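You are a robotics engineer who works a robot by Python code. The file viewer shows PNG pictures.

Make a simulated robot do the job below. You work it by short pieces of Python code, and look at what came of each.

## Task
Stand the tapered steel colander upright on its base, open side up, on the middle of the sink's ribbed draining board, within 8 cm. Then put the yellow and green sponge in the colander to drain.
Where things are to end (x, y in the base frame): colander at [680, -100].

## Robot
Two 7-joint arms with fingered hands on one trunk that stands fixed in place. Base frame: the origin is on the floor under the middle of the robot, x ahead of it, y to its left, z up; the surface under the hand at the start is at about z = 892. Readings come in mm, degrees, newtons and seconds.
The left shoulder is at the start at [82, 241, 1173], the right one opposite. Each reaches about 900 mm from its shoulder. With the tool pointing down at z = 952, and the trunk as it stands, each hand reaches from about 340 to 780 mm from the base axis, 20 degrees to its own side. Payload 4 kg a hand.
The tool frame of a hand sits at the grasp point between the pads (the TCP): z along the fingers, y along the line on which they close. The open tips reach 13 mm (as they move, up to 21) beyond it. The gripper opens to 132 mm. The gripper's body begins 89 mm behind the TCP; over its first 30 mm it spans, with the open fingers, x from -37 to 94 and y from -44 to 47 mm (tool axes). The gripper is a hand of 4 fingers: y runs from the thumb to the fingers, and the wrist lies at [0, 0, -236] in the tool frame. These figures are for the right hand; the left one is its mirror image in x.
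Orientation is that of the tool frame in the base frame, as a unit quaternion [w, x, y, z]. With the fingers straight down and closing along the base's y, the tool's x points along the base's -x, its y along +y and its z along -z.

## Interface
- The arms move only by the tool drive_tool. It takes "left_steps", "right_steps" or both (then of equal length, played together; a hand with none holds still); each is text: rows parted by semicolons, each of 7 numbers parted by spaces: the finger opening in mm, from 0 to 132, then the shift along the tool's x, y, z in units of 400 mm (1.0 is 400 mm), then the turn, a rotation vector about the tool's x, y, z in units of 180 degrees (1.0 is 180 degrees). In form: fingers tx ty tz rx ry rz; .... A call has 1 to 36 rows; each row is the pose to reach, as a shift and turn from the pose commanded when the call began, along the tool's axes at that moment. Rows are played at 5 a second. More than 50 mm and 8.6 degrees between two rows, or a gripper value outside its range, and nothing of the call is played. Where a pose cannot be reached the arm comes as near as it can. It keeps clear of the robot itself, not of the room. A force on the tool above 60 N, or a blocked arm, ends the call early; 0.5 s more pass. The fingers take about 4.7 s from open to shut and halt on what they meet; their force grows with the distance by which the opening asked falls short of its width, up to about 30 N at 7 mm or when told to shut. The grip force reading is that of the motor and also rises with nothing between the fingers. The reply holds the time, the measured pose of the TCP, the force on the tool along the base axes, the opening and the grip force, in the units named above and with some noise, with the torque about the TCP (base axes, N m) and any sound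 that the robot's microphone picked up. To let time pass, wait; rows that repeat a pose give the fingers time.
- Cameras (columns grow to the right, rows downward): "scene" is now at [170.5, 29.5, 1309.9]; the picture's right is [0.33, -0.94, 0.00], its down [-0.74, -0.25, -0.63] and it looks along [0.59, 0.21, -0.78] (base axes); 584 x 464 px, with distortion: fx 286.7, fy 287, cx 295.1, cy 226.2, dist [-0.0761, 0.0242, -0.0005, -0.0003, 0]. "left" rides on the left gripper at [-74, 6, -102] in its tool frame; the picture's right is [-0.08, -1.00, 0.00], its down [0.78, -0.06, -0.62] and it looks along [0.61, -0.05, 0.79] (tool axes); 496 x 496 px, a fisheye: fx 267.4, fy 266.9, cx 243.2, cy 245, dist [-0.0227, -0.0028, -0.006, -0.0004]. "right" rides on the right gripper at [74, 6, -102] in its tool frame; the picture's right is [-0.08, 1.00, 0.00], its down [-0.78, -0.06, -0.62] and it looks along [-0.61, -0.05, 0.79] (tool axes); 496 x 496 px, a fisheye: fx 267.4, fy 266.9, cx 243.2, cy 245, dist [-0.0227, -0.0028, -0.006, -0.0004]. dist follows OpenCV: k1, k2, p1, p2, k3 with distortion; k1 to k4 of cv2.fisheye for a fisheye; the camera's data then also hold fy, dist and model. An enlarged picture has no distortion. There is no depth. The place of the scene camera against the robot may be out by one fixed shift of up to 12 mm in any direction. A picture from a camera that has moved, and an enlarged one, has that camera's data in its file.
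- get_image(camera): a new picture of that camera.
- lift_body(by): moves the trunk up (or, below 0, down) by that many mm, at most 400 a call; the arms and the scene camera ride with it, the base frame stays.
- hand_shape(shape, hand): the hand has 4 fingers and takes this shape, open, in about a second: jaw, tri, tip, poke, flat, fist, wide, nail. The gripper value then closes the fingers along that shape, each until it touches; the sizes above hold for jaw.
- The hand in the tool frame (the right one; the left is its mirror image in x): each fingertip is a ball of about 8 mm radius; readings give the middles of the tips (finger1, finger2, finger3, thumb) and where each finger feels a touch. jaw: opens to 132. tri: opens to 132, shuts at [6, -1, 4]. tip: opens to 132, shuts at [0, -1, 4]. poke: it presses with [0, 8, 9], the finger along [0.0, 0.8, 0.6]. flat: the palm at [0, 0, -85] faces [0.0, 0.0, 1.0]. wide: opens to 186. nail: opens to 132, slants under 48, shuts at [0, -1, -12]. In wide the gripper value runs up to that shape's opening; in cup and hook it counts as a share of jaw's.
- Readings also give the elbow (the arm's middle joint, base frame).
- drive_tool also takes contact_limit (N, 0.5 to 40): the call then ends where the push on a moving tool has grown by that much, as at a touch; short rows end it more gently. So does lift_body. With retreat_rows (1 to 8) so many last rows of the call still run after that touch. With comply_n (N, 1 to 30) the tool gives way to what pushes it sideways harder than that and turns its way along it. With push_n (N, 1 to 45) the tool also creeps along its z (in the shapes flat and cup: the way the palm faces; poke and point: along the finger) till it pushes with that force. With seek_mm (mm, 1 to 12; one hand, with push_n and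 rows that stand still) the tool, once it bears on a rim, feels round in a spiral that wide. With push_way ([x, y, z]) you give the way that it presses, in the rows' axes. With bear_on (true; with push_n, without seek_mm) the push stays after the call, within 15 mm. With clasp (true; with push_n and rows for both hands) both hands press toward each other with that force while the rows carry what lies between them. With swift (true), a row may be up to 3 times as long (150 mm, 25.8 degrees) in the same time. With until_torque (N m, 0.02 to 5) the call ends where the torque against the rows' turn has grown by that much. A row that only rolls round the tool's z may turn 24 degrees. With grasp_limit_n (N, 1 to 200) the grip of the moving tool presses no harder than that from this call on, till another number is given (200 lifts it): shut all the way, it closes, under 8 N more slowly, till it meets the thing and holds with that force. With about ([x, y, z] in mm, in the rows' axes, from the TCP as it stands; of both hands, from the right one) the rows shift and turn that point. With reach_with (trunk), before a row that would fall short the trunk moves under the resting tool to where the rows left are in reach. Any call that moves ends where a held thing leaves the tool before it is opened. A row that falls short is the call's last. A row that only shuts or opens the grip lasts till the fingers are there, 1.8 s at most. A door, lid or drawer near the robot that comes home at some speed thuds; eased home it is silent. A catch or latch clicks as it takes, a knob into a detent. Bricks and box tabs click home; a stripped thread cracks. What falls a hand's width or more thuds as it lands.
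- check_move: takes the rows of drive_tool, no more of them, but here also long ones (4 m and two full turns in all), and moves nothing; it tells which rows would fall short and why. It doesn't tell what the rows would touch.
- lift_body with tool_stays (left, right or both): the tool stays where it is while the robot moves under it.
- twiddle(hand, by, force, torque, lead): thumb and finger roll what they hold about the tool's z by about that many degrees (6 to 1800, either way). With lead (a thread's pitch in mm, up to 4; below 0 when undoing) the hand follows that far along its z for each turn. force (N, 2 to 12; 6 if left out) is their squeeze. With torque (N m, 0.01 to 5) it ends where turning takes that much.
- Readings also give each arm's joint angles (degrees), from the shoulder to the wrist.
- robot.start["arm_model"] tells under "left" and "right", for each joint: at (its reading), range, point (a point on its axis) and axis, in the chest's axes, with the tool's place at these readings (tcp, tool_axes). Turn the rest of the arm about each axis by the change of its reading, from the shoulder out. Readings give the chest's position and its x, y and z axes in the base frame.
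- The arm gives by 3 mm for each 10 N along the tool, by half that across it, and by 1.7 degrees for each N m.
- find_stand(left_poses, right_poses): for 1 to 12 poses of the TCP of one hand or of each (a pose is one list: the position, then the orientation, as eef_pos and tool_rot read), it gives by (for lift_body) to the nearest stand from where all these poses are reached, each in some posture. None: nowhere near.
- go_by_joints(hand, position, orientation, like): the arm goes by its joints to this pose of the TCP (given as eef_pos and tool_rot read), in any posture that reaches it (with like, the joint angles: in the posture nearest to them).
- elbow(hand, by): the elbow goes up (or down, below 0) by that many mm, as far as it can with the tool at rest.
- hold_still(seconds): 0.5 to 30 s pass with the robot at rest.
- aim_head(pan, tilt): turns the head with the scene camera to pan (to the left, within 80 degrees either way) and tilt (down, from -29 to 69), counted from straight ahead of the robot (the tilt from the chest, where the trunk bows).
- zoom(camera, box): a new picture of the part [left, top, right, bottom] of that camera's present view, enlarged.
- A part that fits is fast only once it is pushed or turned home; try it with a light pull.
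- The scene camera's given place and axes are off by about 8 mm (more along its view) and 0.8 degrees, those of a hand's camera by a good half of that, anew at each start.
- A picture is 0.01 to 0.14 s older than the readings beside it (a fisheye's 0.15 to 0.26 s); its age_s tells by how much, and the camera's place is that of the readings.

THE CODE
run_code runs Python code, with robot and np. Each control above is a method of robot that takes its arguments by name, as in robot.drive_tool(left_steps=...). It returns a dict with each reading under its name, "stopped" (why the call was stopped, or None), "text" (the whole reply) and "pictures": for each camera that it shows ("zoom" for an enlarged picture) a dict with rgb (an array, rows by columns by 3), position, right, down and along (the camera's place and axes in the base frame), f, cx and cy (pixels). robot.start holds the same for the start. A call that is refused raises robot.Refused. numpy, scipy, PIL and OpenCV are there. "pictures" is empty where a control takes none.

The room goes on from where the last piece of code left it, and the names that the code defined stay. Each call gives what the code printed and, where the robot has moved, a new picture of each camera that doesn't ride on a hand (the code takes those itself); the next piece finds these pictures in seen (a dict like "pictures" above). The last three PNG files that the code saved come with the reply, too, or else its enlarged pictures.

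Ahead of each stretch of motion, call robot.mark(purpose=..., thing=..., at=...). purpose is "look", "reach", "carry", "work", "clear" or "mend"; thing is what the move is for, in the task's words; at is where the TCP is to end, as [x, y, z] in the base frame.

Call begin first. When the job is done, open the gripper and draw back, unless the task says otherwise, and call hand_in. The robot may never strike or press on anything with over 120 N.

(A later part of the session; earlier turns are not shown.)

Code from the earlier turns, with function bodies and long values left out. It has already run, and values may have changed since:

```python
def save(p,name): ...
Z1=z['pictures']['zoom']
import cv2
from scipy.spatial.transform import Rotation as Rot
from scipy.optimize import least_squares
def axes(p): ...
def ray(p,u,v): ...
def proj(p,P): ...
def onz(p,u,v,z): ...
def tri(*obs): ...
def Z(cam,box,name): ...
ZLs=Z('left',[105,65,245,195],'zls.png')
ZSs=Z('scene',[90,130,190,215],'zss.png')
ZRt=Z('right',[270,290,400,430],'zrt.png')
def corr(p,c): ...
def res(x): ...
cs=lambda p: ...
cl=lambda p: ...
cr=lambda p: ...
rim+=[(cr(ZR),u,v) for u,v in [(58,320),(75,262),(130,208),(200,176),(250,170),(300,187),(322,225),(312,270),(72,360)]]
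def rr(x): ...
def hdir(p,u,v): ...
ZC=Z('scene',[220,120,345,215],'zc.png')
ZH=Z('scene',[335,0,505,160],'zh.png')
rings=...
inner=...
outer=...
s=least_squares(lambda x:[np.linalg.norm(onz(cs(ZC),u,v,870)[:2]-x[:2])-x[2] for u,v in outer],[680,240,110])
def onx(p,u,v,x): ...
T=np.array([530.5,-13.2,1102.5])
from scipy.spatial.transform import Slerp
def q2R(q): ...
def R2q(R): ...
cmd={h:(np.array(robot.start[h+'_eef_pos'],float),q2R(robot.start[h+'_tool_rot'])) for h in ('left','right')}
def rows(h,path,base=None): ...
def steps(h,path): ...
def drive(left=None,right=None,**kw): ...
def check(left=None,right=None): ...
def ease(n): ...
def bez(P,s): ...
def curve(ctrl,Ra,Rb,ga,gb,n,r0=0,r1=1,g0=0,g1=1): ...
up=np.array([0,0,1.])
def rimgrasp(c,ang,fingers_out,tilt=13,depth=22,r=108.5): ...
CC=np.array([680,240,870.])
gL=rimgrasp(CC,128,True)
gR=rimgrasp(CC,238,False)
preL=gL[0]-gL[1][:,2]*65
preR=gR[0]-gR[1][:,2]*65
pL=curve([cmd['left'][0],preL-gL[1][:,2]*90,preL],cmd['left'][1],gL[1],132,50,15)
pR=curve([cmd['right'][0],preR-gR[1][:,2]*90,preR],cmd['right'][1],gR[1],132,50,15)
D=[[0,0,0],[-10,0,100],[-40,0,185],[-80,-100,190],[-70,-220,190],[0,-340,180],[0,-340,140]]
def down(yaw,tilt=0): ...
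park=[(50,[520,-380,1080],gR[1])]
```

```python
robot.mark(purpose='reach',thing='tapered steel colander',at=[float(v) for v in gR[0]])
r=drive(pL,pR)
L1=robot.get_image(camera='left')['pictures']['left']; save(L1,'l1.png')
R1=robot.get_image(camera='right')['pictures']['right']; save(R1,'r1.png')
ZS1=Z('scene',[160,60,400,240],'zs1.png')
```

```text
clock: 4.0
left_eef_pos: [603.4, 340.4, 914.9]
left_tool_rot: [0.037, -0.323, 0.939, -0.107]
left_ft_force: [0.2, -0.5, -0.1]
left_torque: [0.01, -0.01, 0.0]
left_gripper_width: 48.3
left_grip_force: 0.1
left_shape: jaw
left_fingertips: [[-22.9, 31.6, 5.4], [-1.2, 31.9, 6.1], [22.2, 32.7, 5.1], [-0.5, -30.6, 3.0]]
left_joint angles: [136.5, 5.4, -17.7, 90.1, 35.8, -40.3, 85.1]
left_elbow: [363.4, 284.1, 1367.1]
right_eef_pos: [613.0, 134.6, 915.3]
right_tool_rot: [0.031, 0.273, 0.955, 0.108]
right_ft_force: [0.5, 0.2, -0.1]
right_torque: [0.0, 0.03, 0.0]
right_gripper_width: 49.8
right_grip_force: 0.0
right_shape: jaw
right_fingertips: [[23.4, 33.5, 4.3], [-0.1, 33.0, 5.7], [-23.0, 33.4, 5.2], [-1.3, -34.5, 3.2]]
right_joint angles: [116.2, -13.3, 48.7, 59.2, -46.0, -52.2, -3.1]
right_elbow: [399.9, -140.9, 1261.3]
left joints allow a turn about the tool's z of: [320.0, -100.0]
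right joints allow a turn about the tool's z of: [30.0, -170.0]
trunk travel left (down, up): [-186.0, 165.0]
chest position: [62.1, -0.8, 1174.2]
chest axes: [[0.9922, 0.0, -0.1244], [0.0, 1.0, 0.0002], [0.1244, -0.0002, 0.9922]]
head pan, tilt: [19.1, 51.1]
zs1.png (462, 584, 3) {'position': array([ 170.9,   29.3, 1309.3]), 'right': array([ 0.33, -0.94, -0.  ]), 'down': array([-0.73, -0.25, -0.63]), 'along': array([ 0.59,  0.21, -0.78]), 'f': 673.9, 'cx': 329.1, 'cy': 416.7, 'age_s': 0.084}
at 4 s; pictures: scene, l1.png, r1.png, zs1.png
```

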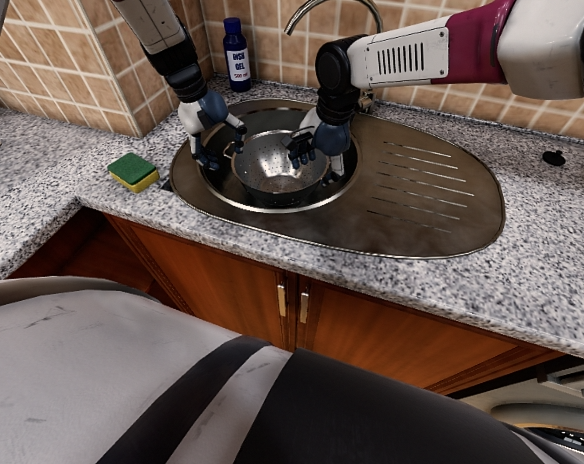

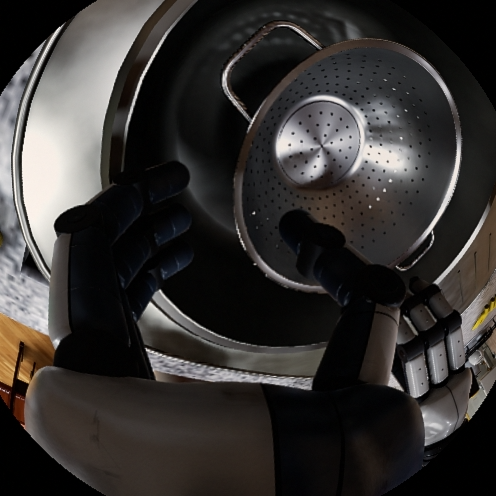

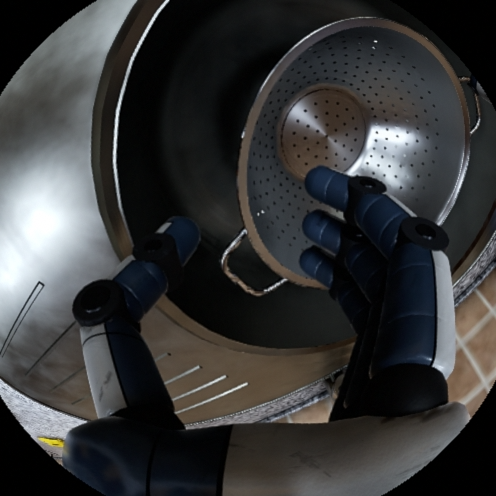

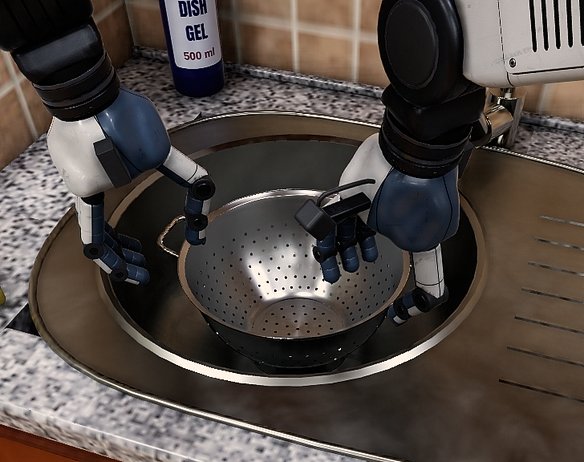

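```python
rimL=[(cl(L1),u,v) for u,v in [(234,190),(246,135),(275,88),(322,49),(370,38),(420,55),(452,95),(462,145),(450,205),(420,250),(310,292),(270,276),(243,245)]]
rimR=[(cr(R1),u,v) for u,v in [(237,180),(247,120),(275,65),(320,28),(370,16),(420,33),(455,73),(470,140),(460,195),(300,285),(265,262),(245,228)]]
for nm,o in (('both',rimL+rimR),('all',rimL+rimR+rim)):
    s=least_squares(lambda x:[np.linalg.norm(onz(p,u,v,x[2])[:2]-x[:2])-x[3] for p,u,v in o],[680,243,875,115]); print(nm,s.x,np.abs(s.fun).max())
print('floor',tri((cl(L1),322,146),(cr(R1),326,135),(cs(Z1),282,328)))
print('Lnj',tri((cl(L1),250,120),(cr(R1),459,80),(cs(Z1),122,227)))
print('Rnj',tri((cr(R1),245,231),(cs(Z1),406,297),(cl(L1),397,268)))
bwL=[(cl(L1),u,v) for u,v in [(122,170),(130,110),(155,50),(190,10),(165,318),(215,340),(280,346),(460,265),(485,220)]]
bwR=[(cr(R1),u,v) for u,v in [(116,160),(122,100),(140,45),(165,5),(125,222),(200,322),(260,345),(320,347)]]
s=least_squares(lambda x:[np.linalg.norm(onz(p,u,v,x[2])[:2]-x[:2])-x[3] for p,u,v in bwL+bwR],[680,243,890,180]); print('bowl',s.x,s.fun)
def intool(p,h,u,v,x,rd):
    R=q2R(rd[h+'_tool_rot']); o=R.T@(np.array(p['position'])-rd[h+'_eef_pos']); d=R.T@ray(p,u,v); return o+d*(x-o[0])/d[0]
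for n,u,v,x in [('f1 tip',322,184,23),('f1 dip',367,185,32),('f1 pip',426,231,34),('f1 pip outer',449,245,28),('th tip',182,233,0),('th ip',153,248,11),('th mp',98,300,13),('th mp outer',73,312,10)]:
    print(n,intool(R1,'right',u,v,x,r))
for n,u,v,x in [('f1 tip',172,178,-23),('f1 pip',80,217,-34),('f1 pip outer',55,232,-28),('th tip',296,226,0),('th mp',380,284,-13)]:
    print(n,intool(L1,'left',u,v,x,r))
```

```text
both [680.15 240.31 872.76 117.49] 5.824707804841509
all [680.45 239.98 871.35 118.75] 7.287623715282351
floor (array([680.1 , 239.88, 766.85]), [1.0, 1.1, 0.4])
Lnj (array([646.89, 355.36, 870.26]), [1.3, 2.2, 1.0])
Rnj (array([646.  , 126.35, 870.36]), [0.7, 3.2, 2.6])
bowl [679.69 242.44 902.09 178.09] [  0.19   0.74   0.74  -1.27   7.85  -1.3  -14.88  11.85  -4.14   2.12
   1.45   1.15   0.42   2.78  -0.67  -3.92  -3.14]
f1 tip [23.   36.41  2.5 ]
f1 dip [ 32.    48.71 -17.5 ]
f1 pip [ 34.    54.67 -50.72]
f1 pip outer [ 28.    67.53 -50.82]
th tip [  0.   -31.08   4.22]
th ip [ 11.   -36.45 -21.04]
th mp [ 13.   -49.36 -51.11]
th mp outer [ 10.   -61.42 -54.88]
f1 tip [-23.    33.21   9.98]
f1 pip [-34.    50.44 -42.27]
f1 pip outer [-28.    63.18 -42.65]
th tip [  0.   -29.01  10.71]
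th mp [-13.   -50.53 -42.47]
at 4 s; pictures: none, as the robot has not moved
```

```python
CC=np.array([680.2,240,871.])
gL=rimgrasp(CC,128,True,tilt=6); gR=rimgrasp(CC,238,False,tilt=8)
def evec(a): return np.array([np.cos(np.radians(a)),np.sin(np.radians(a)),0])
pL=curve([cmd['left'][0],gL[0]+evec(128)*8+up*22,gL[0]],cmd['left'][1],gL[1],50,24,8,r1=0.7,g1=0.85)
pR=curve([cmd['right'][0],gR[0]+evec(238)*8+up*22,gR[0]],cmd['right'][1],gR[1],50,24,8,r1=0.7,g1=0.85)
r=drive(pL,pR,contact_limit=8)
L2=robot.get_image(camera='left')['pictures']['left']; save(L2,'l1.png')
R2=robot.get_image(camera='right')['pictures']['right']; save(R2,'r1.png')
ZS2=Z('scene',[180,80,380,230],'zs1.png')
```

```text
clock: 8.1
left_eef_pos: [614.1, 329.5, 857.0]
left_tool_rot: [0.019, -0.324, 0.944, -0.049]
left_ft_force: [0.2, -0.3, 0.4]
left_torque: [-0.03, 0.0, 0.01]
left_gripper_width: 24.8
left_grip_force: 0.0
left_shape: jaw
left_fingertips: [[-23.8, 20.0, 4.8], [0.0, 20.1, 4.6], [22.5, 20.7, 4.4], [-0.7, -20.9, 2.8]]
left_joint angles: [126.5, -0.4, -18.7, 83.8, 35.3, -39.3, 91.2]
left_elbow: [397.0, 249.2, 1316.3]
right_eef_pos: [620.8, 144.3, 864.1]
right_tool_rot: [0.019, 0.273, 0.959, 0.069]
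right_ft_force: [0.6, 0.5, -0.9]
right_torque: [-0.01, -0.02, 0.02]
right_gripper_width: 22.8
right_grip_force: 0.0
right_shape: jaw
right_fingertips: [[22.3, 20.0, 6.1], [0.4, 19.7, 6.0], [-23.0, 19.9, 6.3], [-0.6, -21.3, 2.8]]
right_joint angles: [93.4, -13.9, 79.4, 43.0, -85.1, -72.6, -1.3]
right_elbow: [407.7, -129.0, 1144.5]
right hand out of reach, approached as far as the arm can: row 7 (row 7: the arm would meet the robot's body; short by 7.0 mm and 0.0 degrees)
left joints allow a turn about the tool's z of: [330.0, -90.0]
right joints allow a turn about the tool's z of: [0.0, -170.0]
trunk travel left (down, up): [-186.0, 165.0]
chest position: [62.0, -0.8, 1174.5]
chest axes: [[0.9924, 0.0, -0.1229], [0.0, 1.0, 0.0], [0.1229, 0.0, 0.9924]]
head pan, tilt: [19.1, 51.1]
zs1.png (462, 584, 3) {'position': array([ 170.3,   29.6, 1310. ]), 'right': array([ 0.33, -0.94,  0.  ]), 'down': array([-0.73, -0.25, -0.63]), 'along': array([ 0.59,  0.21, -0.78]), 'f': 814.9, 'cx': 336.4, 'cy': 438.9, 'age_s': 0.085}
at 8 s; pictures: scene, l1.png, r1.png, zs1.png
```

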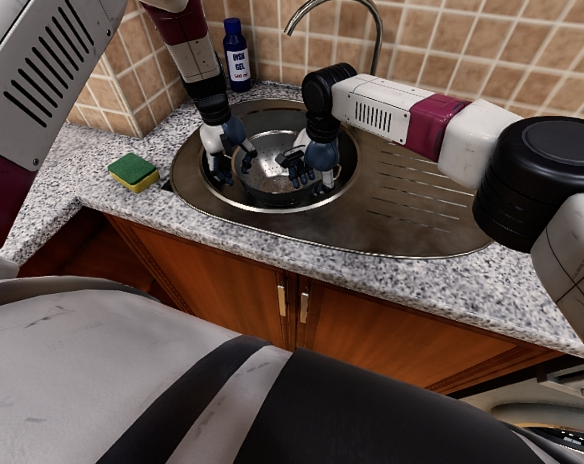

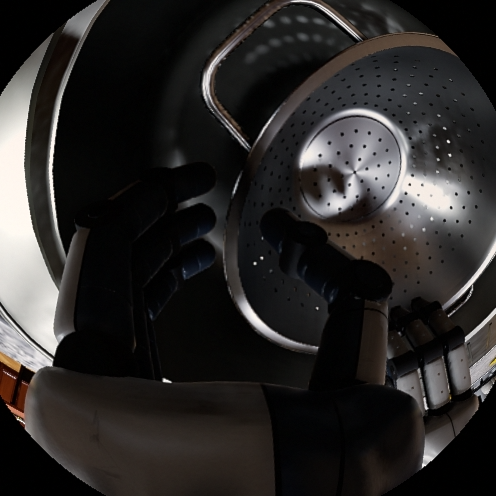

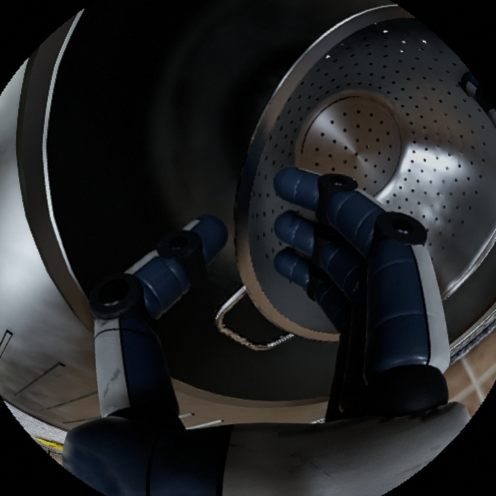

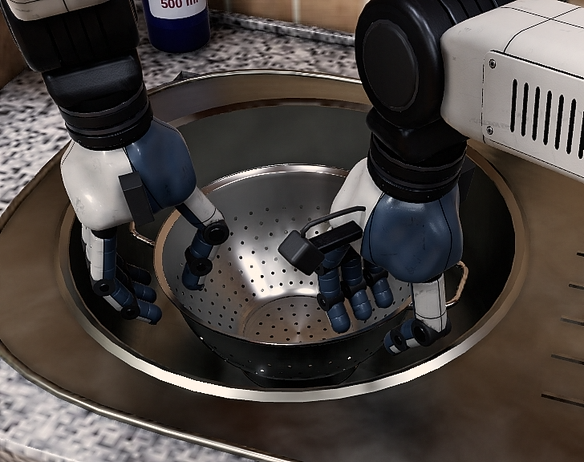

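```python
print(r['stopped'],pL[-2][1],pR[-2][1],gL[0],gR[0])
print(robot.check_move(left_steps='24 0 0 0 0 0 0',right_steps='24 0 0 0 0 0 0')['text'])
for h in ('left','right'):
    cmd[h]=(np.array(r[h+'_eef_pos'],float),q2R(r[h+'_tool_rot']))
    print(cmd[h][0]+np.array(r[h+'_fingertips'])@cmd[h][1].T)
from scipy.interpolate import CubicSpline, PchipInterpolator
def spline(W,n):
    W=np.array(W,float); t=np.r_[0,np.cumsum(np.linalg.norm(np.diff(W,axis=0),axis=1))]; f=PchipInterpolator(t/t[-1],W); return f(ease(n))
DD=spline([[0,0,0],[-5,0,70],[-30,-5,150],[-70,-70,185],[-70,-190,185],[-20,-315,180],[0,-340,150]],24)
for t in (13,14,16):
    g=rimgrasp(CC,238,False,tilt=t)
    a=curve([cmd['left'][0],gL[0]],cmd['left'][1],gL[1],24,14,3); b=curve([cmd['right'][0],g[0]],cmd['right'][1],g[1],23,14,3)
    print(t); check(a+[(0,gL[0]+d,gL[1]) for d in DD],b+[(0,g[0]+d,g[1]) for d in DD])
```

```text
None [611.57 327.84 857.71] [622.09 147.01 857.94] [612.5  326.65 853.37] [622.9 148.3 853.6]
every row is in reach
left fingertips at the last pose, as now bent (base frame): [[619.0, 358.0, 850.0], [600.0, 344.0, 850.0], [582.0, 330.0, 850.0], [625.0, 312.0, 856.0]]
right fingertips at the last pose, as now bent (base frame): [[612.0, 175.0, 861.0], [632.0, 163.0, 861.0], [651.0, 151.0, 861.0], [610.0, 128.0, 858.0]]
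[[620.99 359.43 850.23]
 [602.14 344.91 850.32]
 [584.01 331.58 850.36]
 [627.6  313.3  856.41]]
[[612.72 173.61 860.95]
 [631.18 161.82 860.98]
 [651.19 149.7  860.68]
 [610.41 126.41 858.29]]
13
every row is in reach
left fingertips at the last pose, as now bent (base frame): [[618.0, 15.0, 997.0], [600.0, 1.0, 997.0], [582.0, -13.0, 997.0], [625.0, -31.0, 1003.0]]
right fingertips at the last pose, as now bent (base frame): [[614.0, -161.0, 1003.0], [633.0, -173.0, 1003.0], [653.0, -185.0, 1003.0], [612.0, -207.0, 997.0]]
14
every row is in reach
left fingertips at the last pose, as now bent (base frame): [[618.0, 15.0, 997.0], [600.0, 1.0, 997.0], [582.0, -13.0, 997.0], [625.0, -31.0, 1003.0]]
right fingertips at the last pose, as now bent (base frame): [[614.0, -161.0, 1004.0], [633.0, -173.0, 1004.0], [653.0, -185.0, 1003.0], [612.0, -207.0, 997.0]]
16
every row is in reach
left fingertips at the last pose, as now bent (base frame): [[618.0, 15.0, 997.0], [600.0, 1.0, 997.0], [582.0, -13.0, 997.0], [625.0, -31.0, 1003.0]]
right fingertips at the last pose, as now bent (base frame): [[614.0, -161.0, 1004.0], [633.0, -173.0, 1004.0], [653.0, -185.0, 1004.0], [612.0, -207.0, 996.0]]
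at 8 s; pictures: scene
```

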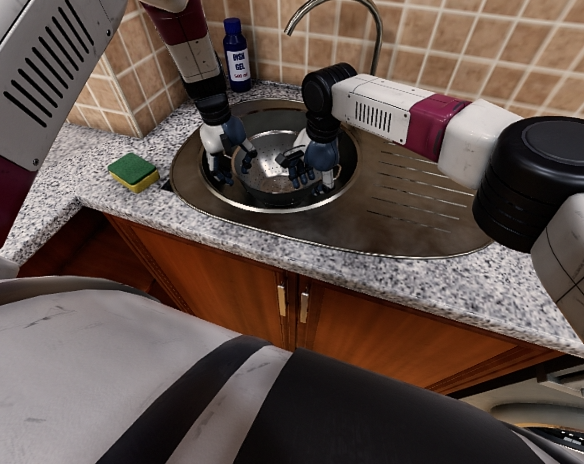

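```python
cmd['left']=(pL[-2][1],pL[-2][2]); cmd['right']=(cmd['right'][0]+[0,1.3,0],cmd['right'][1])
gR=rimgrasp(CC,238,False,tilt=14)
a=curve([cmd['left'][0],gL[0]],cmd['left'][1],gL[1],24,15,3); b=curve([cmd['right'][0],gR[0]],cmd['right'][1],gR[1],24,15,3)
r=drive(a+[(0,*gL)]*2,b+[(0,*gR)]*2)
L2=robot.get_image(camera='left')['pictures']['left']; save(L2,'l1.png')
R2=robot.get_image(camera='right')['pictures']['right']; save(R2,'r1.png')
ZS2=Z('scene',[180,80,380,230],'zs1.png')
```

```text
clock: 10.8
left_eef_pos: [612.6, 326.7, 853.2]
left_tool_rot: [0.019, -0.324, 0.944, -0.049]
left_ft_force: [0.0, -1.7, -0.1]
left_mean force: [0.22, -0.8, -0.27]
left_torque: [0.01, 0.05, -0.02]
left_gripper_width: 0.0
left_grip_force: 29.9
left_shape: jaw
left_fingertips: [[-22.7, 5.2, 4.7], [0.1, 5.7, 5.1], [21.9, 4.7, 4.0], [0.1, -7.2, 2.9]]
left_touch: [[-22.3, -1.0, 3.2], [0.9, 1.8, 4.1], [21.6, -0.5, 3.3], [-1.1, -1.0, 2.5]]
left_joint angles: [126.0, -0.4, -18.4, 83.5, 35.4, -39.0, 91.2]
left_elbow: [396.1, 245.7, 1311.3]
right_eef_pos: [623.3, 147.6, 853.4]
right_tool_rot: [0.034, 0.274, 0.954, 0.115]
right_ft_force: [-0.4, 0.9, 1.1]
right_mean force: [0.68, 0.87, -0.07]
right_torque: [0.07, -0.01, 0.03]
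right_gripper_width: 1.8
right_grip_force: 30.0
right_shape: jaw
right_fingertips: [[22.7, 7.4, 5.2], [0.2, 7.1, 3.9], [-23.0, 8.7, 4.8], [0.1, -8.4, 2.2]]
right_touch: [[25.1, 3.2, 5.7], [-0.3, 2.1, 4.9], [-24.8, 3.9, 4.5], [0.1, -1.1, 3.0]]
right_joint angles: [92.8, -9.3, 78.6, 51.5, -87.5, -65.3, 3.2]
right_elbow: [412.0, -154.9, 1142.6]
left joints allow a turn about the tool's z of: [330.0, -90.0]
right joints allow a turn about the tool's z of: [170.0, -170.0]
trunk travel left (down, up): [-186.0, 165.0]
chest position: [62.2, -0.8, 1174.4]
chest axes: [[0.9924, 0.0, -0.123], [0.0, 1.0, 0.0], [0.123, 0.0, 0.9924]]
head pan, tilt: [19.1, 51.1]
zs1.png (462, 584, 3) {'position': array([ 170.5,   29.5, 1310. ]), 'right': array([ 0.33, -0.94, -0.  ]), 'down': array([-0.74, -0.25, -0.63]), 'along': array([ 0.59,  0.21, -0.78]), 'f': 814.9, 'cx': 336.4, 'cy': 438.9, 'age_s': 0.117}
at 11 s; pictures: scene, l1.png, r1.png, zs1.png
```

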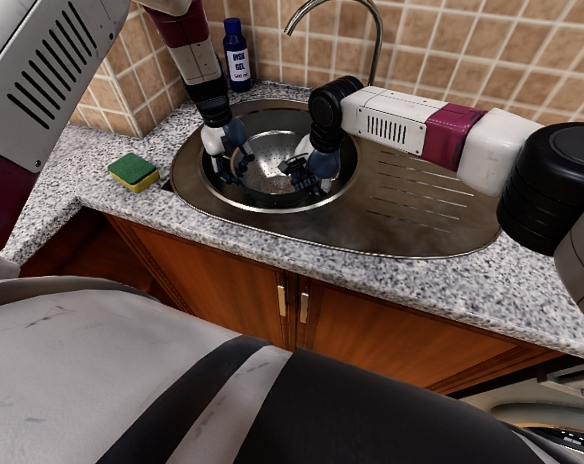

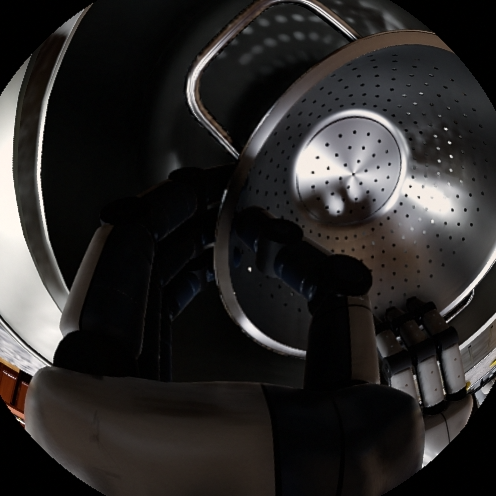

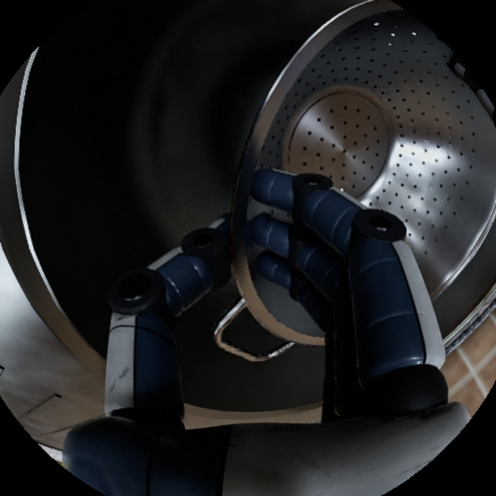

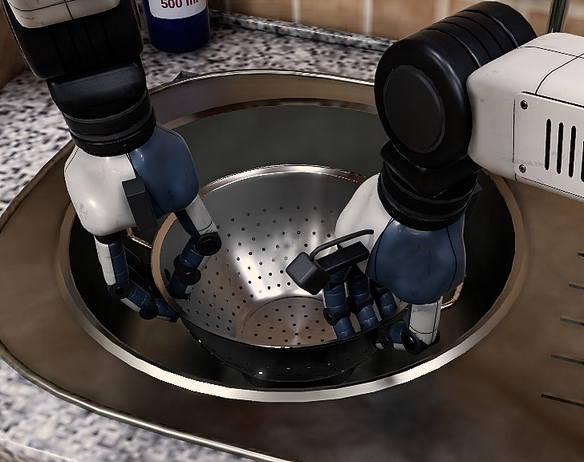

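```python
robot.mark(purpose='carry',thing='tapered steel colander',at=[float(v) for v in gR[0]+[0,-340,148]])
DD=[p for g,p,R in curve([[0,0,0],[0,0,110],[-50,-10,185]],np.eye(3),np.eye(3),0,0,12)]
r=drive([(0,gL[0]+d,gL[1]) for d in DD],[(0,gR[0]+d,gR[1]) for d in DD])
L3=robot.get_image(camera='left')['pictures']['left']; save(L3,'l1.png')
R3=robot.get_image(camera='right')['pictures']['right']; save(R3,'r1.png')
ZS3=Z('scene',[140,10,400,220],'zs1.png')
```

```text
clock: 13.7
left_eef_pos: [564.2, 317.4, 1036.4]
left_tool_rot: [0.018, -0.324, 0.945, -0.048]
left_ft_force: [-0.2, 3.3, -1.8]
left_torque: [0.0, 0.09, -0.01]
left_gripper_width: 0.0
left_grip_force: 30.2
left_shape: jaw
left_fingertips: [[-22.7, 5.2, 4.7], [0.1, 5.7, 5.1], [21.9, 4.7, 4.0], [0.1, -7.2, 2.9]]
left_touch: [[-22.5, -0.3, 3.8], [0.9, 2.3, 4.1], [21.7, -0.6, 4.0], [-1.0, -1.5, 2.8]]
left_joint angles: [151.6, -7.2, -23.4, 96.5, 30.8, -53.7, 93.7]
left_elbow: [304.8, 210.2, 1434.6]
right_eef_pos: [574.0, 138.6, 1038.8]
right_tool_rot: [0.031, 0.274, 0.954, 0.115]
right_ft_force: [0.0, -2.3, -1.4]
right_torque: [0.09, 0.11, 0.05]
right_gripper_width: 1.4
right_grip_force: 29.9
right_shape: jaw
right_fingertips: [[22.7, 7.4, 5.2], [0.2, 7.1, 3.9], [-23.0, 8.7, 4.8], [-0.5, -8.5, 2.7]]
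right_touch: [[25.0, 2.7, 3.3], [0.0, 1.3, 4.1], [-25.1, 3.7, 5.1], [0.2, -3.1, 3.0]]
right_joint angles: [110.2, -1.9, 88.1, 69.4, -80.1, -79.1, 13.7]
right_elbow: [416.7, -196.5, 1248.8]
left joints allow a turn about the tool's z of: [330.0, -60.0]
right joints allow a turn about the tool's z of: [160.0, -180.0]
trunk travel left (down, up): [-186.0, 165.0]
chest position: [62.3, -1.1, 1174.1]
chest axes: [[0.9921, 0.0, -0.1254], [0.0, 1.0, -0.0001], [0.1254, 0.0001, 0.9921]]
head pan, tilt: [19.1, 51.1]
zs1.png (462, 584, 3) {'position': array([ 171.7,   29.7, 1308.9]), 'right': array([ 0.33, -0.94,  0.  ]), 'down': array([-0.74, -0.25, -0.63]), 'along': array([ 0.59,  0.21, -0.78]), 'f': 599.9, 'cx': 347.7, 'cy': 475.0, 'age_s': 0.105}
at 14 s; pictures: scene, l1.png, r1.png, zs1.png
```

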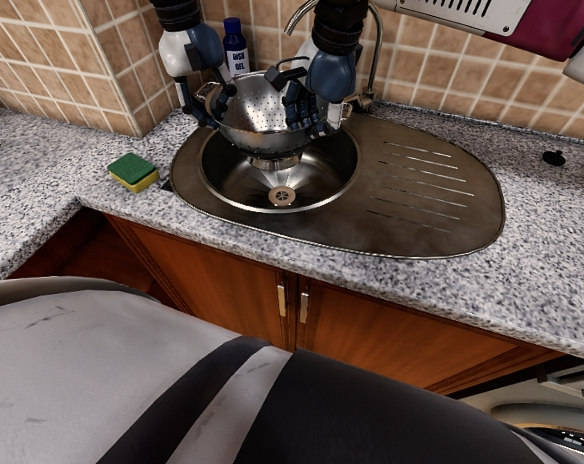

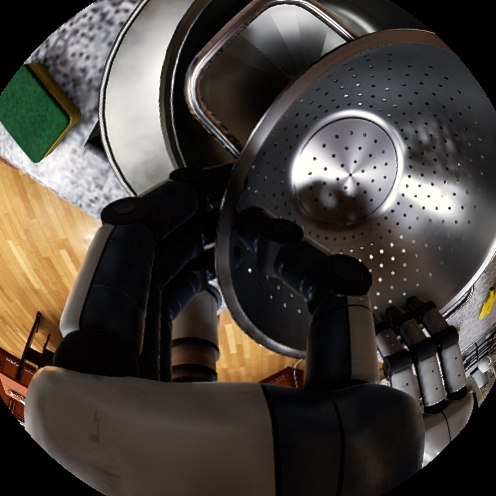

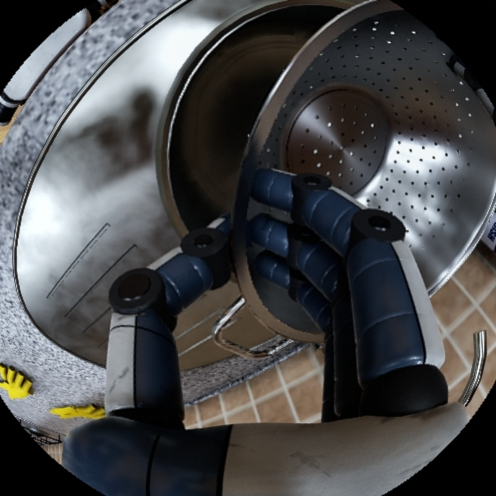

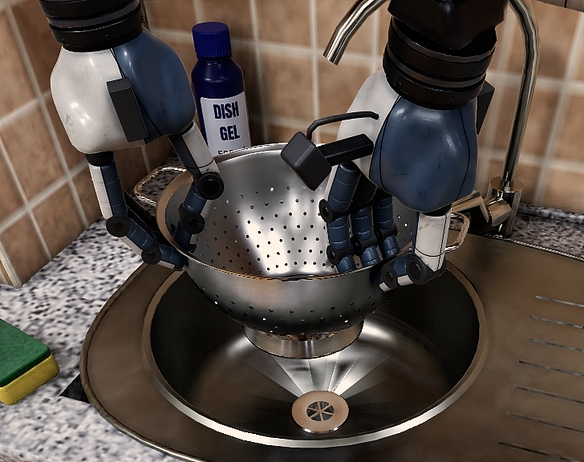

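```python
print('spout tip',tri((cr(R3),480,331),(cs(ZS3),330,60)))
F=tri((cl(L3),351,175),(cr(R3),344,148)); print('floor',F)
ft=[(245,338),(260,351),(280,357),(302,359),(325,356),(345,349),(360,337)]
s=least_squares(lambda x:[np.linalg.norm(onz(cs(ZS3),u,v,x[0])[:2]-F[0][:2])-x[1] for u,v in ft],[935,55]); print('foot',s.x,s.fun)
print('lever',tri((cs(Z1),467,51),(cr(ZRt),221,73)))
DD=[p for g,p,R in curve([[-50,-10,185],[-110,-130,192],[-25,-335,205],[0,-340,162]],np.eye(3),np.eye(3),0,0,18)]
for d in DD[::2]:
    c=CC+d; print(d,'lever gap',round(np.linalg.norm(c[:2]-[784,130])-120),'cam',gL[0]+d+gL[1]@[-94,6,-102])
check([(0,gL[0]+d,gL[1]) for d in DD],[(0,gR[0]+d,gR[1]) for d in DD])
```

```text
spout tip (array([ 780.03,  254.56, 1112.02]), [0.3, 0.3])
floor (array([627.97, 234.32, 951.98]), [3.5, 3.5])
foot [932.71  66.21] [-1.94 -0.29 -0.95 -0.46  0.16  1.62  1.85]
lever (array([783.71, 130.45, 980.32]), [0.9, 0.9])
[-53.8  -18.14 185.48] lever gap 62 cam [ 622.54  379.49 1139.66]
[-63.15 -45.47 187.06] lever gap 59 cam [ 613.19  352.16 1141.24]
[-69.86 -85.2  189.19] lever gap 55 cam [ 606.47  312.43 1143.38]
[ -70.39 -133.14  191.24] lever gap 56 cam [ 605.94  264.49 1145.43]
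[ -64.15 -184.56  192.4 ] lever gap 64 cam [ 612.19  213.07 1146.58]
[ -52.31 -235.    191.79] lever gap 80 cam [ 624.02  162.63 1145.97]
[ -36.84 -280.31  188.46] lever gap 101 cam [ 639.49  117.32 1142.64]
[ -20.02 -316.25  181.27] lever gap 121 cam [ 656.31   81.38 1135.45]
[  -4.9  -337.18  168.91] lever gap 132 cam [ 671.44   60.45 1123.09]
every row is in reach
left fingertips at the last pose, as now bent (base frame): [[628.0, 5.0, 1010.0], [609.0, -8.0, 1009.0], [592.0, -23.0, 1010.0], [618.0, -18.0, 1013.0]]
right fingertips at the last pose, as now bent (base frame): [[608.0, -172.0, 1014.0], [627.0, -185.0, 1014.0], [647.0, -196.0, 1014.0], [619.0, -198.0, 1012.0]]
at 14 s; pictures: scene
```

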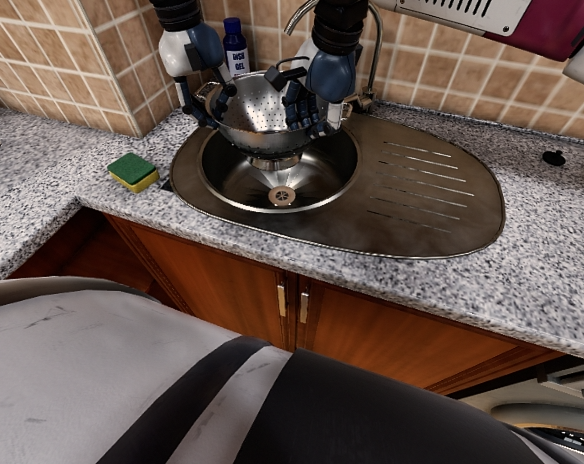

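```python
r=drive([(0,gL[0]+d,gL[1]) for d in DD],[(0,gR[0]+d,gR[1]) for d in DD])
L4=robot.get_image(camera='left')['pictures']['left']; save(L4,'l1.png')
R4=robot.get_image(camera='right')['pictures']['right']; save(R4,'r1.png')
ZS4=Z('scene',[330,50,570,250],'zs1.png')
```

```text
clock: 17.8
left_eef_pos: [613.7, -13.3, 1014.9]
left_tool_rot: [0.015, -0.323, 0.945, -0.049]
left_ft_force: [0.8, 1.1, -3.2]
left_torque: [-0.06, 0.1, -0.04]
left_gripper_width: 0.0
left_grip_force: 29.8
left_shape: jaw
left_fingertips: [[-22.7, 5.2, 4.7], [-0.5, 7.1, 4.0], [21.9, 4.7, 4.0], [0.1, -7.2, 2.9]]
left_touch: [[-22.8, -1.0, 2.6], [0.8, 1.8, 3.6], [22.4, -0.8, 2.6], [-1.1, -1.0, 3.3]]
left_joint angles: [140.7, -15.7, 20.1, 71.0, -1.6, -55.6, 153.5]
left_elbow: [338.6, 137.7, 1377.8]
right_eef_pos: [622.1, -192.1, 1016.2]
right_tool_rot: [0.031, 0.274, 0.954, 0.115]
right_ft_force: [-0.3, -1.1, -1.2]
right_torque: [0.08, 0.08, 0.02]
right_gripper_width: 0.9
right_grip_force: 29.9
right_shape: jaw
right_fingertips: [[22.7, 7.4, 5.2], [-0.5, 5.4, 4.4], [-22.9, 7.7, 5.2], [-0.5, -8.5, 2.7]]
right_touch: [[24.9, 2.5, 4.3], [-0.2, 0.4, 3.7], [-24.9, 2.5, 4.2], [0.8, -1.8, 3.1]]
right_joint angles: [106.5, 41.9, 88.4, 88.3, -80.3, -81.5, -11.5]
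right_elbow: [355.0, -445.0, 1217.4]
left joints allow a turn about the tool's z of: [360.0, 0.0]
right joints allow a turn about the tool's z of: [180.0, -160.0]
trunk travel left (down, up): [-186.0, 165.0]
chest position: [61.9, -1.2, 1174.6]
chest axes: [[0.9922, 0.0, -0.1243], [0.0, 1.0, 0.0], [0.1243, 0.0, 0.9922]]
head pan, tilt: [19.1, 51.1]
zs1.png (462, 584, 3) {'position': array([ 171.1,   29.5, 1309.4]), 'right': array([ 0.33, -0.94, -0.  ]), 'down': array([-0.74, -0.25, -0.63]), 'along': array([ 0.59,  0.21, -0.78]), 'f': 624.3, 'cx': -64.5, 'cy': 406.9, 'age_s': 0.103}
at 18 s; pictures: scene, l1.png, r1.png, zs1.png
```

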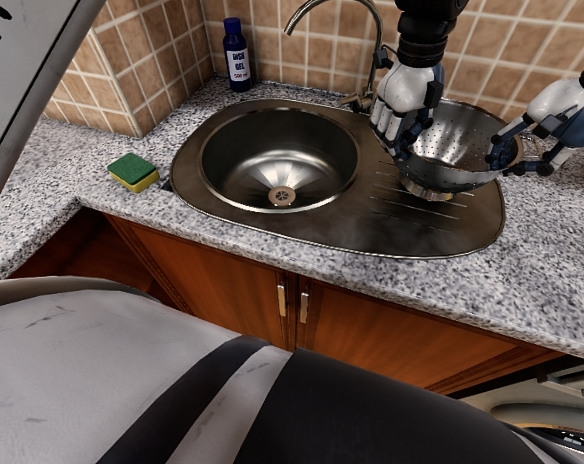

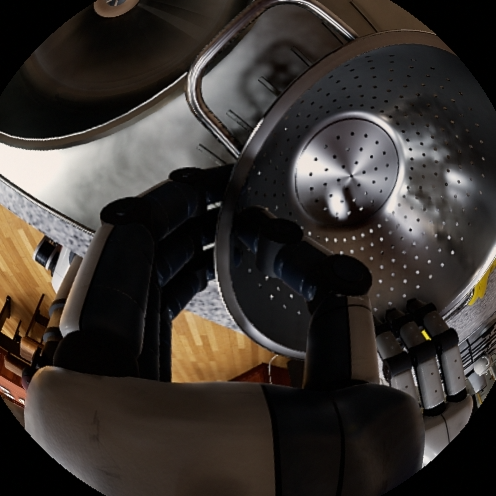

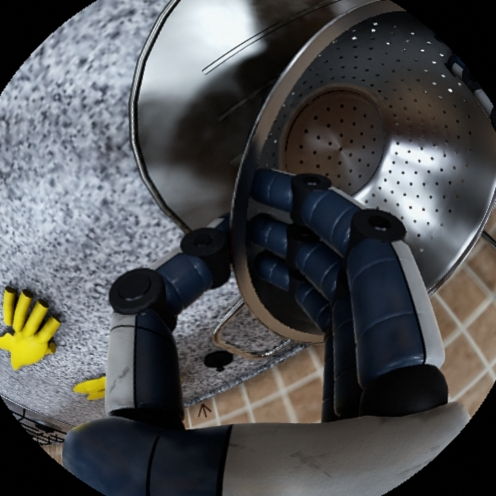

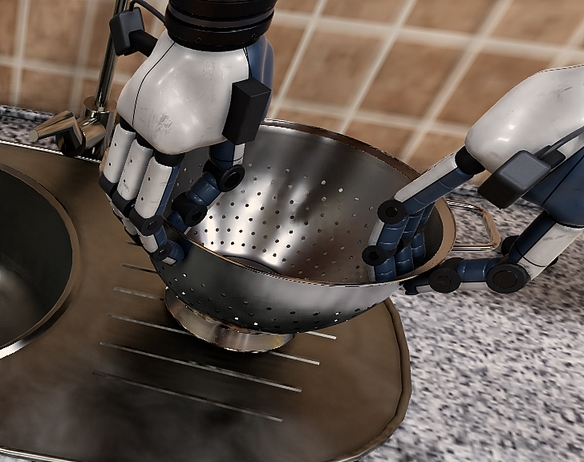

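```python
DD=[np.array([0,-340,z]) for z in (158,154,151,149,147.5,146,144.5,143,141.5,140)]
a=[(0,gL[0]+d,gL[1]) for d in DD]; b=[(0,gR[0]+d,gR[1]) for d in DD]
t=robot.check_move(left_steps=rows('left',a),right_steps=rows('right',b))['text']; print(t)
if t.startswith('every'):
    r=drive(a,b,contact_limit=3.5)
    L5=robot.get_image(camera='left')['pictures']['left']; save(L5,'l1.png')
    R5=robot.get_image(camera='right')['pictures']['right']; save(R5,'r1.png')
    ZS5=Z('scene',[330,50,570,250],'zs1.png')
```

```text
every row is in reach
left fingertips at the last pose, as now bent (base frame): [[628.0, 5.0, 988.0], [609.0, -7.0, 988.0], [592.0, -23.0, 988.0], [618.0, -18.0, 991.0]]
right fingertips at the last pose, as now bent (base frame): [[608.0, -172.0, 992.0], [626.0, -186.0, 992.0], [647.0, -197.0, 992.0], [619.0, -198.0, 990.0]]
clock: 20.0
left_eef_pos: [613.5, -11.0, 999.6]
left_tool_rot: [0.016, -0.325, 0.944, -0.049]
left_ft_force: [-0.5, 1.1, -0.1]
left_torque: [-0.02, 0.05, -0.02]
left_gripper_width: 0.0
left_grip_force: 30.1
left_shape: jaw
left_fingertips: [[-23.5, 4.2, 3.8], [-0.5, 7.1, 4.0], [21.9, 4.7, 4.0], [0.1, -7.2, 2.9]]
left_touch: [[-21.5, -0.9, 3.4], [0.6, 2.2, 4.4], [22.4, -0.6, 3.7], [-1.0, -0.7, 2.2]]
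left_joint angles: [138.9, -14.2, 22.3, 71.8, -6.0, -53.6, 156.1]
left_elbow: [347.7, 148.5, 1371.3]
right_eef_pos: [622.1, -190.5, 1000.6]
right_tool_rot: [0.032, 0.274, 0.954, 0.115]
right_ft_force: [-0.7, 0.4, 1.2]
right_torque: [0.05, 0.02, 0.07]
right_gripper_width: 0.9
right_grip_force: 29.7
right_shape: jaw
right_fingertips: [[22.7, 7.4, 5.2], [-0.5, 5.4, 4.4], [-22.9, 7.9, 4.1], [-0.5, -8.5, 2.7]]
right_touch: [[25.5, 3.4, 4.2], [0.1, 1.2, 3.3], [-24.9, 4.1, 4.4], [-0.4, -1.9, 3.0]]
right_joint angles: [105.3, 42.2, 87.4, 89.0, -81.3, -79.5, -11.3]
right_elbow: [353.3, -450.6, 1206.9]
left joints allow a turn about the tool's z of: [360.0, -10.0]
right joints allow a turn about the tool's z of: [180.0, -160.0]
trunk travel left (down, up): [-186.0, 165.0]
chest position: [61.3, 0.3, 1174.5]
chest axes: [[0.9923, 0.0, -0.1241], [0.0, 1.0, 0.0], [0.1241, 0.0, 0.9923]]
head pan, tilt: [19.1, 51.1]
stopped in row 8 (left hand): the force on the tool changed by as much as was asked; the commanded pose now lies on the row's line, as far along as the tool got
zs1.png (462, 584, 3) {'position': array([ 170.8,   29.6, 1309.5]), 'right': array([ 0.33, -0.94,  0.  ]), 'down': array([-0.74, -0.25, -0.63]), 'along': array([ 0.59,  0.21, -0.78]), 'f': 624.3, 'cx': -64.5, 'cy': 406.9, 'age_s': 0.092}
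at 20 s; pictures: scene, l1.png, r1.png, zs1.png
```

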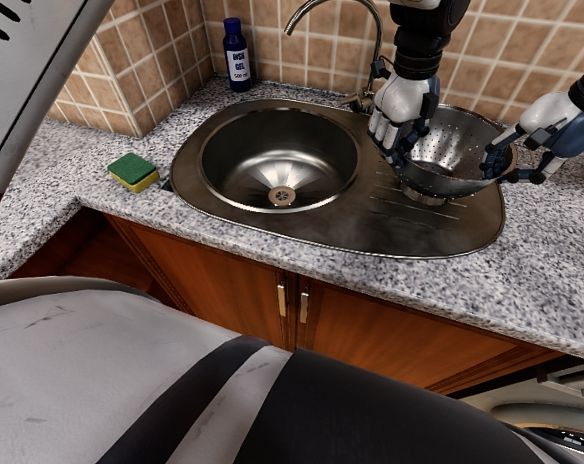

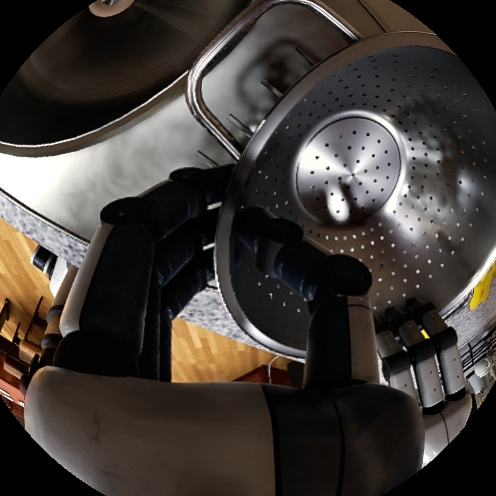

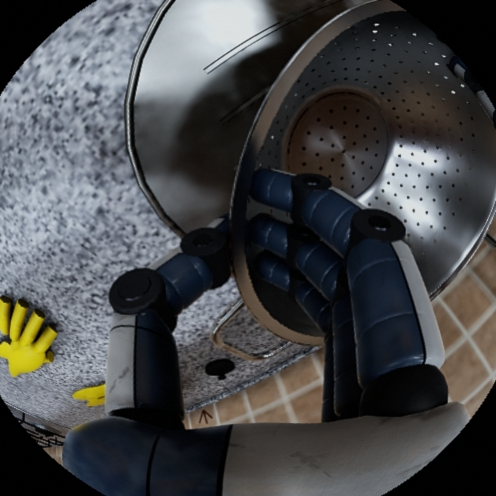

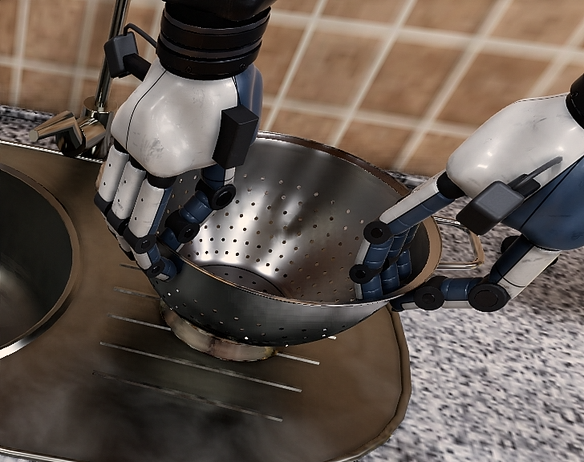

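```python
for a,b,c in [((385,208),(370,263),(72,120)),((254,293),(342,397),(36,162)),((243,126),(140,172),(28,65))]:
    print(tri((cs(ZSs),*a),(cl(ZLs),*b),(cl(L3),*c)))
print(robot.check_move(left_steps='0 0 0 0 0 0 0',right_steps='0 0 0 0 0 0 0')['text'])
cmd['left']=(gL[0]+[0,-340,146.3],gL[1]); cmd['right']=(gR[0]+[0,-340,146.8],gR[1])
l0,r0_=cmd['left'][0],cmd['right'][0]
relL=[(34,l0,gL[1])]+curve([l0,l0+evec(128)*7+up*25,l0+evec(128)*18+up*50],gL[1],gL[1],34,50,5)
relR=[(34,r0_,gR[1])]+curve([r0_,r0_+evec(238)*7+up*25,r0_+evec(238)*18+up*50],gR[1],gR[1],34,50,5)
SP=np.array([490,505,915.]); RS=down(164.7,10); preS=SP-RS[:,2]*65
goL=curve([relL[-1][1],relL[-1][1]+[-60,90,30],preS-RS[:,2]*110,preS],gL[1],RS,50,92,20,r0=0.3)
goR=curve([relR[-1][1],relR[-1][1]+[-20,-30,25],[540,-330,1080]],gR[1],gR[1],50,50,10); goR+=[goR[-1]]*10
print(steps('left',relL+goL))
check(relL+goL,relR+goR)
for yaw,t1,t2 in ((60,20,12),(70,20,14),(50,18,12),(60,16,12)):
    print(yaw,t1,t2)
    back=[(92,SP,RS),(60,[490,470,1000],down(155,10)),(60,[520,250,1070],down(110,13)),(60,[590,20,1075],down(yaw+15,t1)),(60,[660,-85,1040],down(yaw,t1)),(60,[680,-100,942],down(yaw,t2))]
    check(relL+goL+back,relR+goR+[goR[-1]]*6)
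```

```text
(array([507.59, 453.95, 922.36]), [1.8, 3.1, 4.2])
(array([450.66, 470.8 , 922.5 ]), [1.7, 1.0, 2.0])
(array([530.62, 537.31, 922.92]), [4.3, 3.3, 7.4])
every row is in reach
left fingertips at the last pose, as now bent (base frame): [[629.0, 4.0, 994.0], [609.0, -8.0, 994.0], [592.0, -23.0, 994.0], [618.0, -18.0, 996.0]]
right fingertips at the last pose, as now bent (base frame): [[608.0, -172.0, 997.0], [626.0, -186.0, 998.0], [647.0, -197.0, 998.0], [619.0, -198.0, 995.0]]
(np.float64(35.7), np.float64(3.7))
every row is in reach
left fingertips at the last pose, as now bent (base frame): [[490.0, 518.0, 978.0], [481.0, 497.0, 974.0], [477.0, 475.0, 970.0], [495.0, 493.0, 975.0]]
right fingertips at the last pose, as now bent (base frame): [[525.0, -309.0, 1078.0], [543.0, -324.0, 1078.0], [564.0, -334.0, 1078.0], [536.0, -335.0, 1076.0]]
60 20 12
left hand would fall short: row 32 (row 32: the arm would meet the robot's body; short by 21.0 mm and 2.0 degrees; another posture of the arm reaches the last pose; with reach_with the robot looks for a place from which the rows are in reach)
left fingertips at the last pose, as now bent (base frame): [[703.0, -108.0, 942.0], [685.0, -94.0, 937.0], [664.0, -84.0, 932.0], [678.0, -106.0, 938.0]]
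right fingertips at the last pose, as now bent (base frame): [[525.0, -309.0, 1078.0], [543.0, -324.0, 1078.0], [564.0, -334.0, 1078.0], [536.0, -335.0, 1076.0]]
70 20 14
left hand would fall short: row 32 (row 32: the arm would meet the robot's body; short by 23.0 mm and 1.0 degrees; the last pose is in reach with the trunk moved by -50.0 mm; with reach_with the robot looks for a place from which the rows are in reach)
left fingertips at the last pose, as now bent (base frame): [[704.0, -104.0, 942.0], [684.0, -93.0, 937.0], [662.0, -87.0, 931.0], [679.0, -106.0, 938.0]]
right fingertips at the last pose, as now bent (base frame): [[525.0, -309.0, 1078.0], [543.0, -324.0, 1078.0], [564.0, -334.0, 1078.0], [536.0, -335.0, 1076.0]]
50 18 12
left hand would fall short: row 32 (row 32: the arm would meet the robot's body; short by 11.0 mm and 1.0 degrees; another posture of the arm reaches the last pose; with reach_with the robot looks for a place from which the rows are in reach)
left fingertips at the last pose, as now bent (base frame): [[701.0, -111.0, 942.0], [686.0, -95.0, 937.0], [667.0, -82.0, 932.0], [677.0, -105.0, 938.0]]
right fingertips at the last pose, as now bent (base frame): [[525.0, -309.0, 1078.0], [543.0, -324.0, 1078.0], [564.0, -334.0, 1078.0], [536.0, -335.0, 1076.0]]
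60 16 12
left hand would fall short: row 32 (row 32: the arm would meet the robot's body; short by 31.0 mm and 1.0 degrees; another posture of the arm reaches the last pose; with reach_with the robot looks for a place from which the rows are in reach)
left fingertips at the last pose, as now bent (base frame): [[703.0, -108.0, 942.0], [685.0, -94.0, 937.0], [664.0, -84.0, 932.0], [678.0, -106.0, 938.0]]
right fingertips at the last pose, as now bent (base frame): [[525.0, -309.0, 1078.0], [543.0, -324.0, 1078.0], [564.0, -334.0, 1078.0], [536.0, -335.0, 1076.0]]
at 20 s; pictures: scene
```

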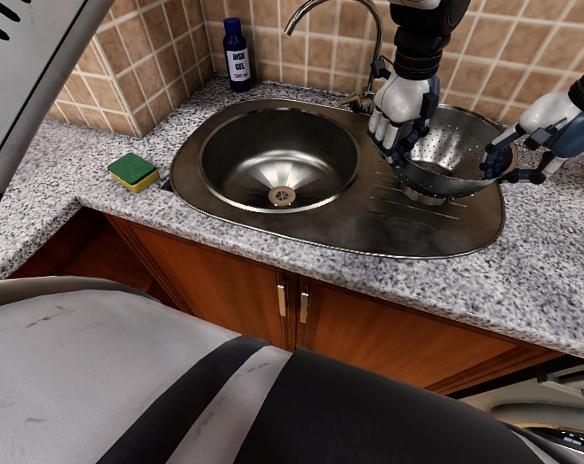

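```python
def chk(left=None,right=None):
    a={}
    if left: a['left_steps']=rows('left',left)
    if right: a['right_steps']=rows('right',right)
    return robot.check_move(**a)['text'].split('\n')[0]
for yaw,t1,t2 in ((60,20,17),(60,20,20),(50,20,16),(50,20,19),(40,20,15),(40,20,18),(30,20,16),(30,22,20)):
    back=[(92,SP,RS),(60,[490,470,1000],down(155,10)),(60,[520,250,1070],down(110,13)),(60,[590,20,1075],down(yaw+15,t1)),(60,[660,-85,1040],down(yaw,t1)),(60,[680,-100,940],down(yaw,t2))]
    print(yaw,t1,t2,chk(relL+goL+back,relR+goR+[goR[-1]]*6))
```

```text
60 20 17 every row is in reach
60 20 20 every row is in reach
50 20 16 every row is in reach
50 20 19 every row is in reach
40 20 15 every row is in reach
40 20 18 every row is in reach
30 20 16 every row is in reach
30 22 20 every row is in reach
at 20 s; pictures: scene
```

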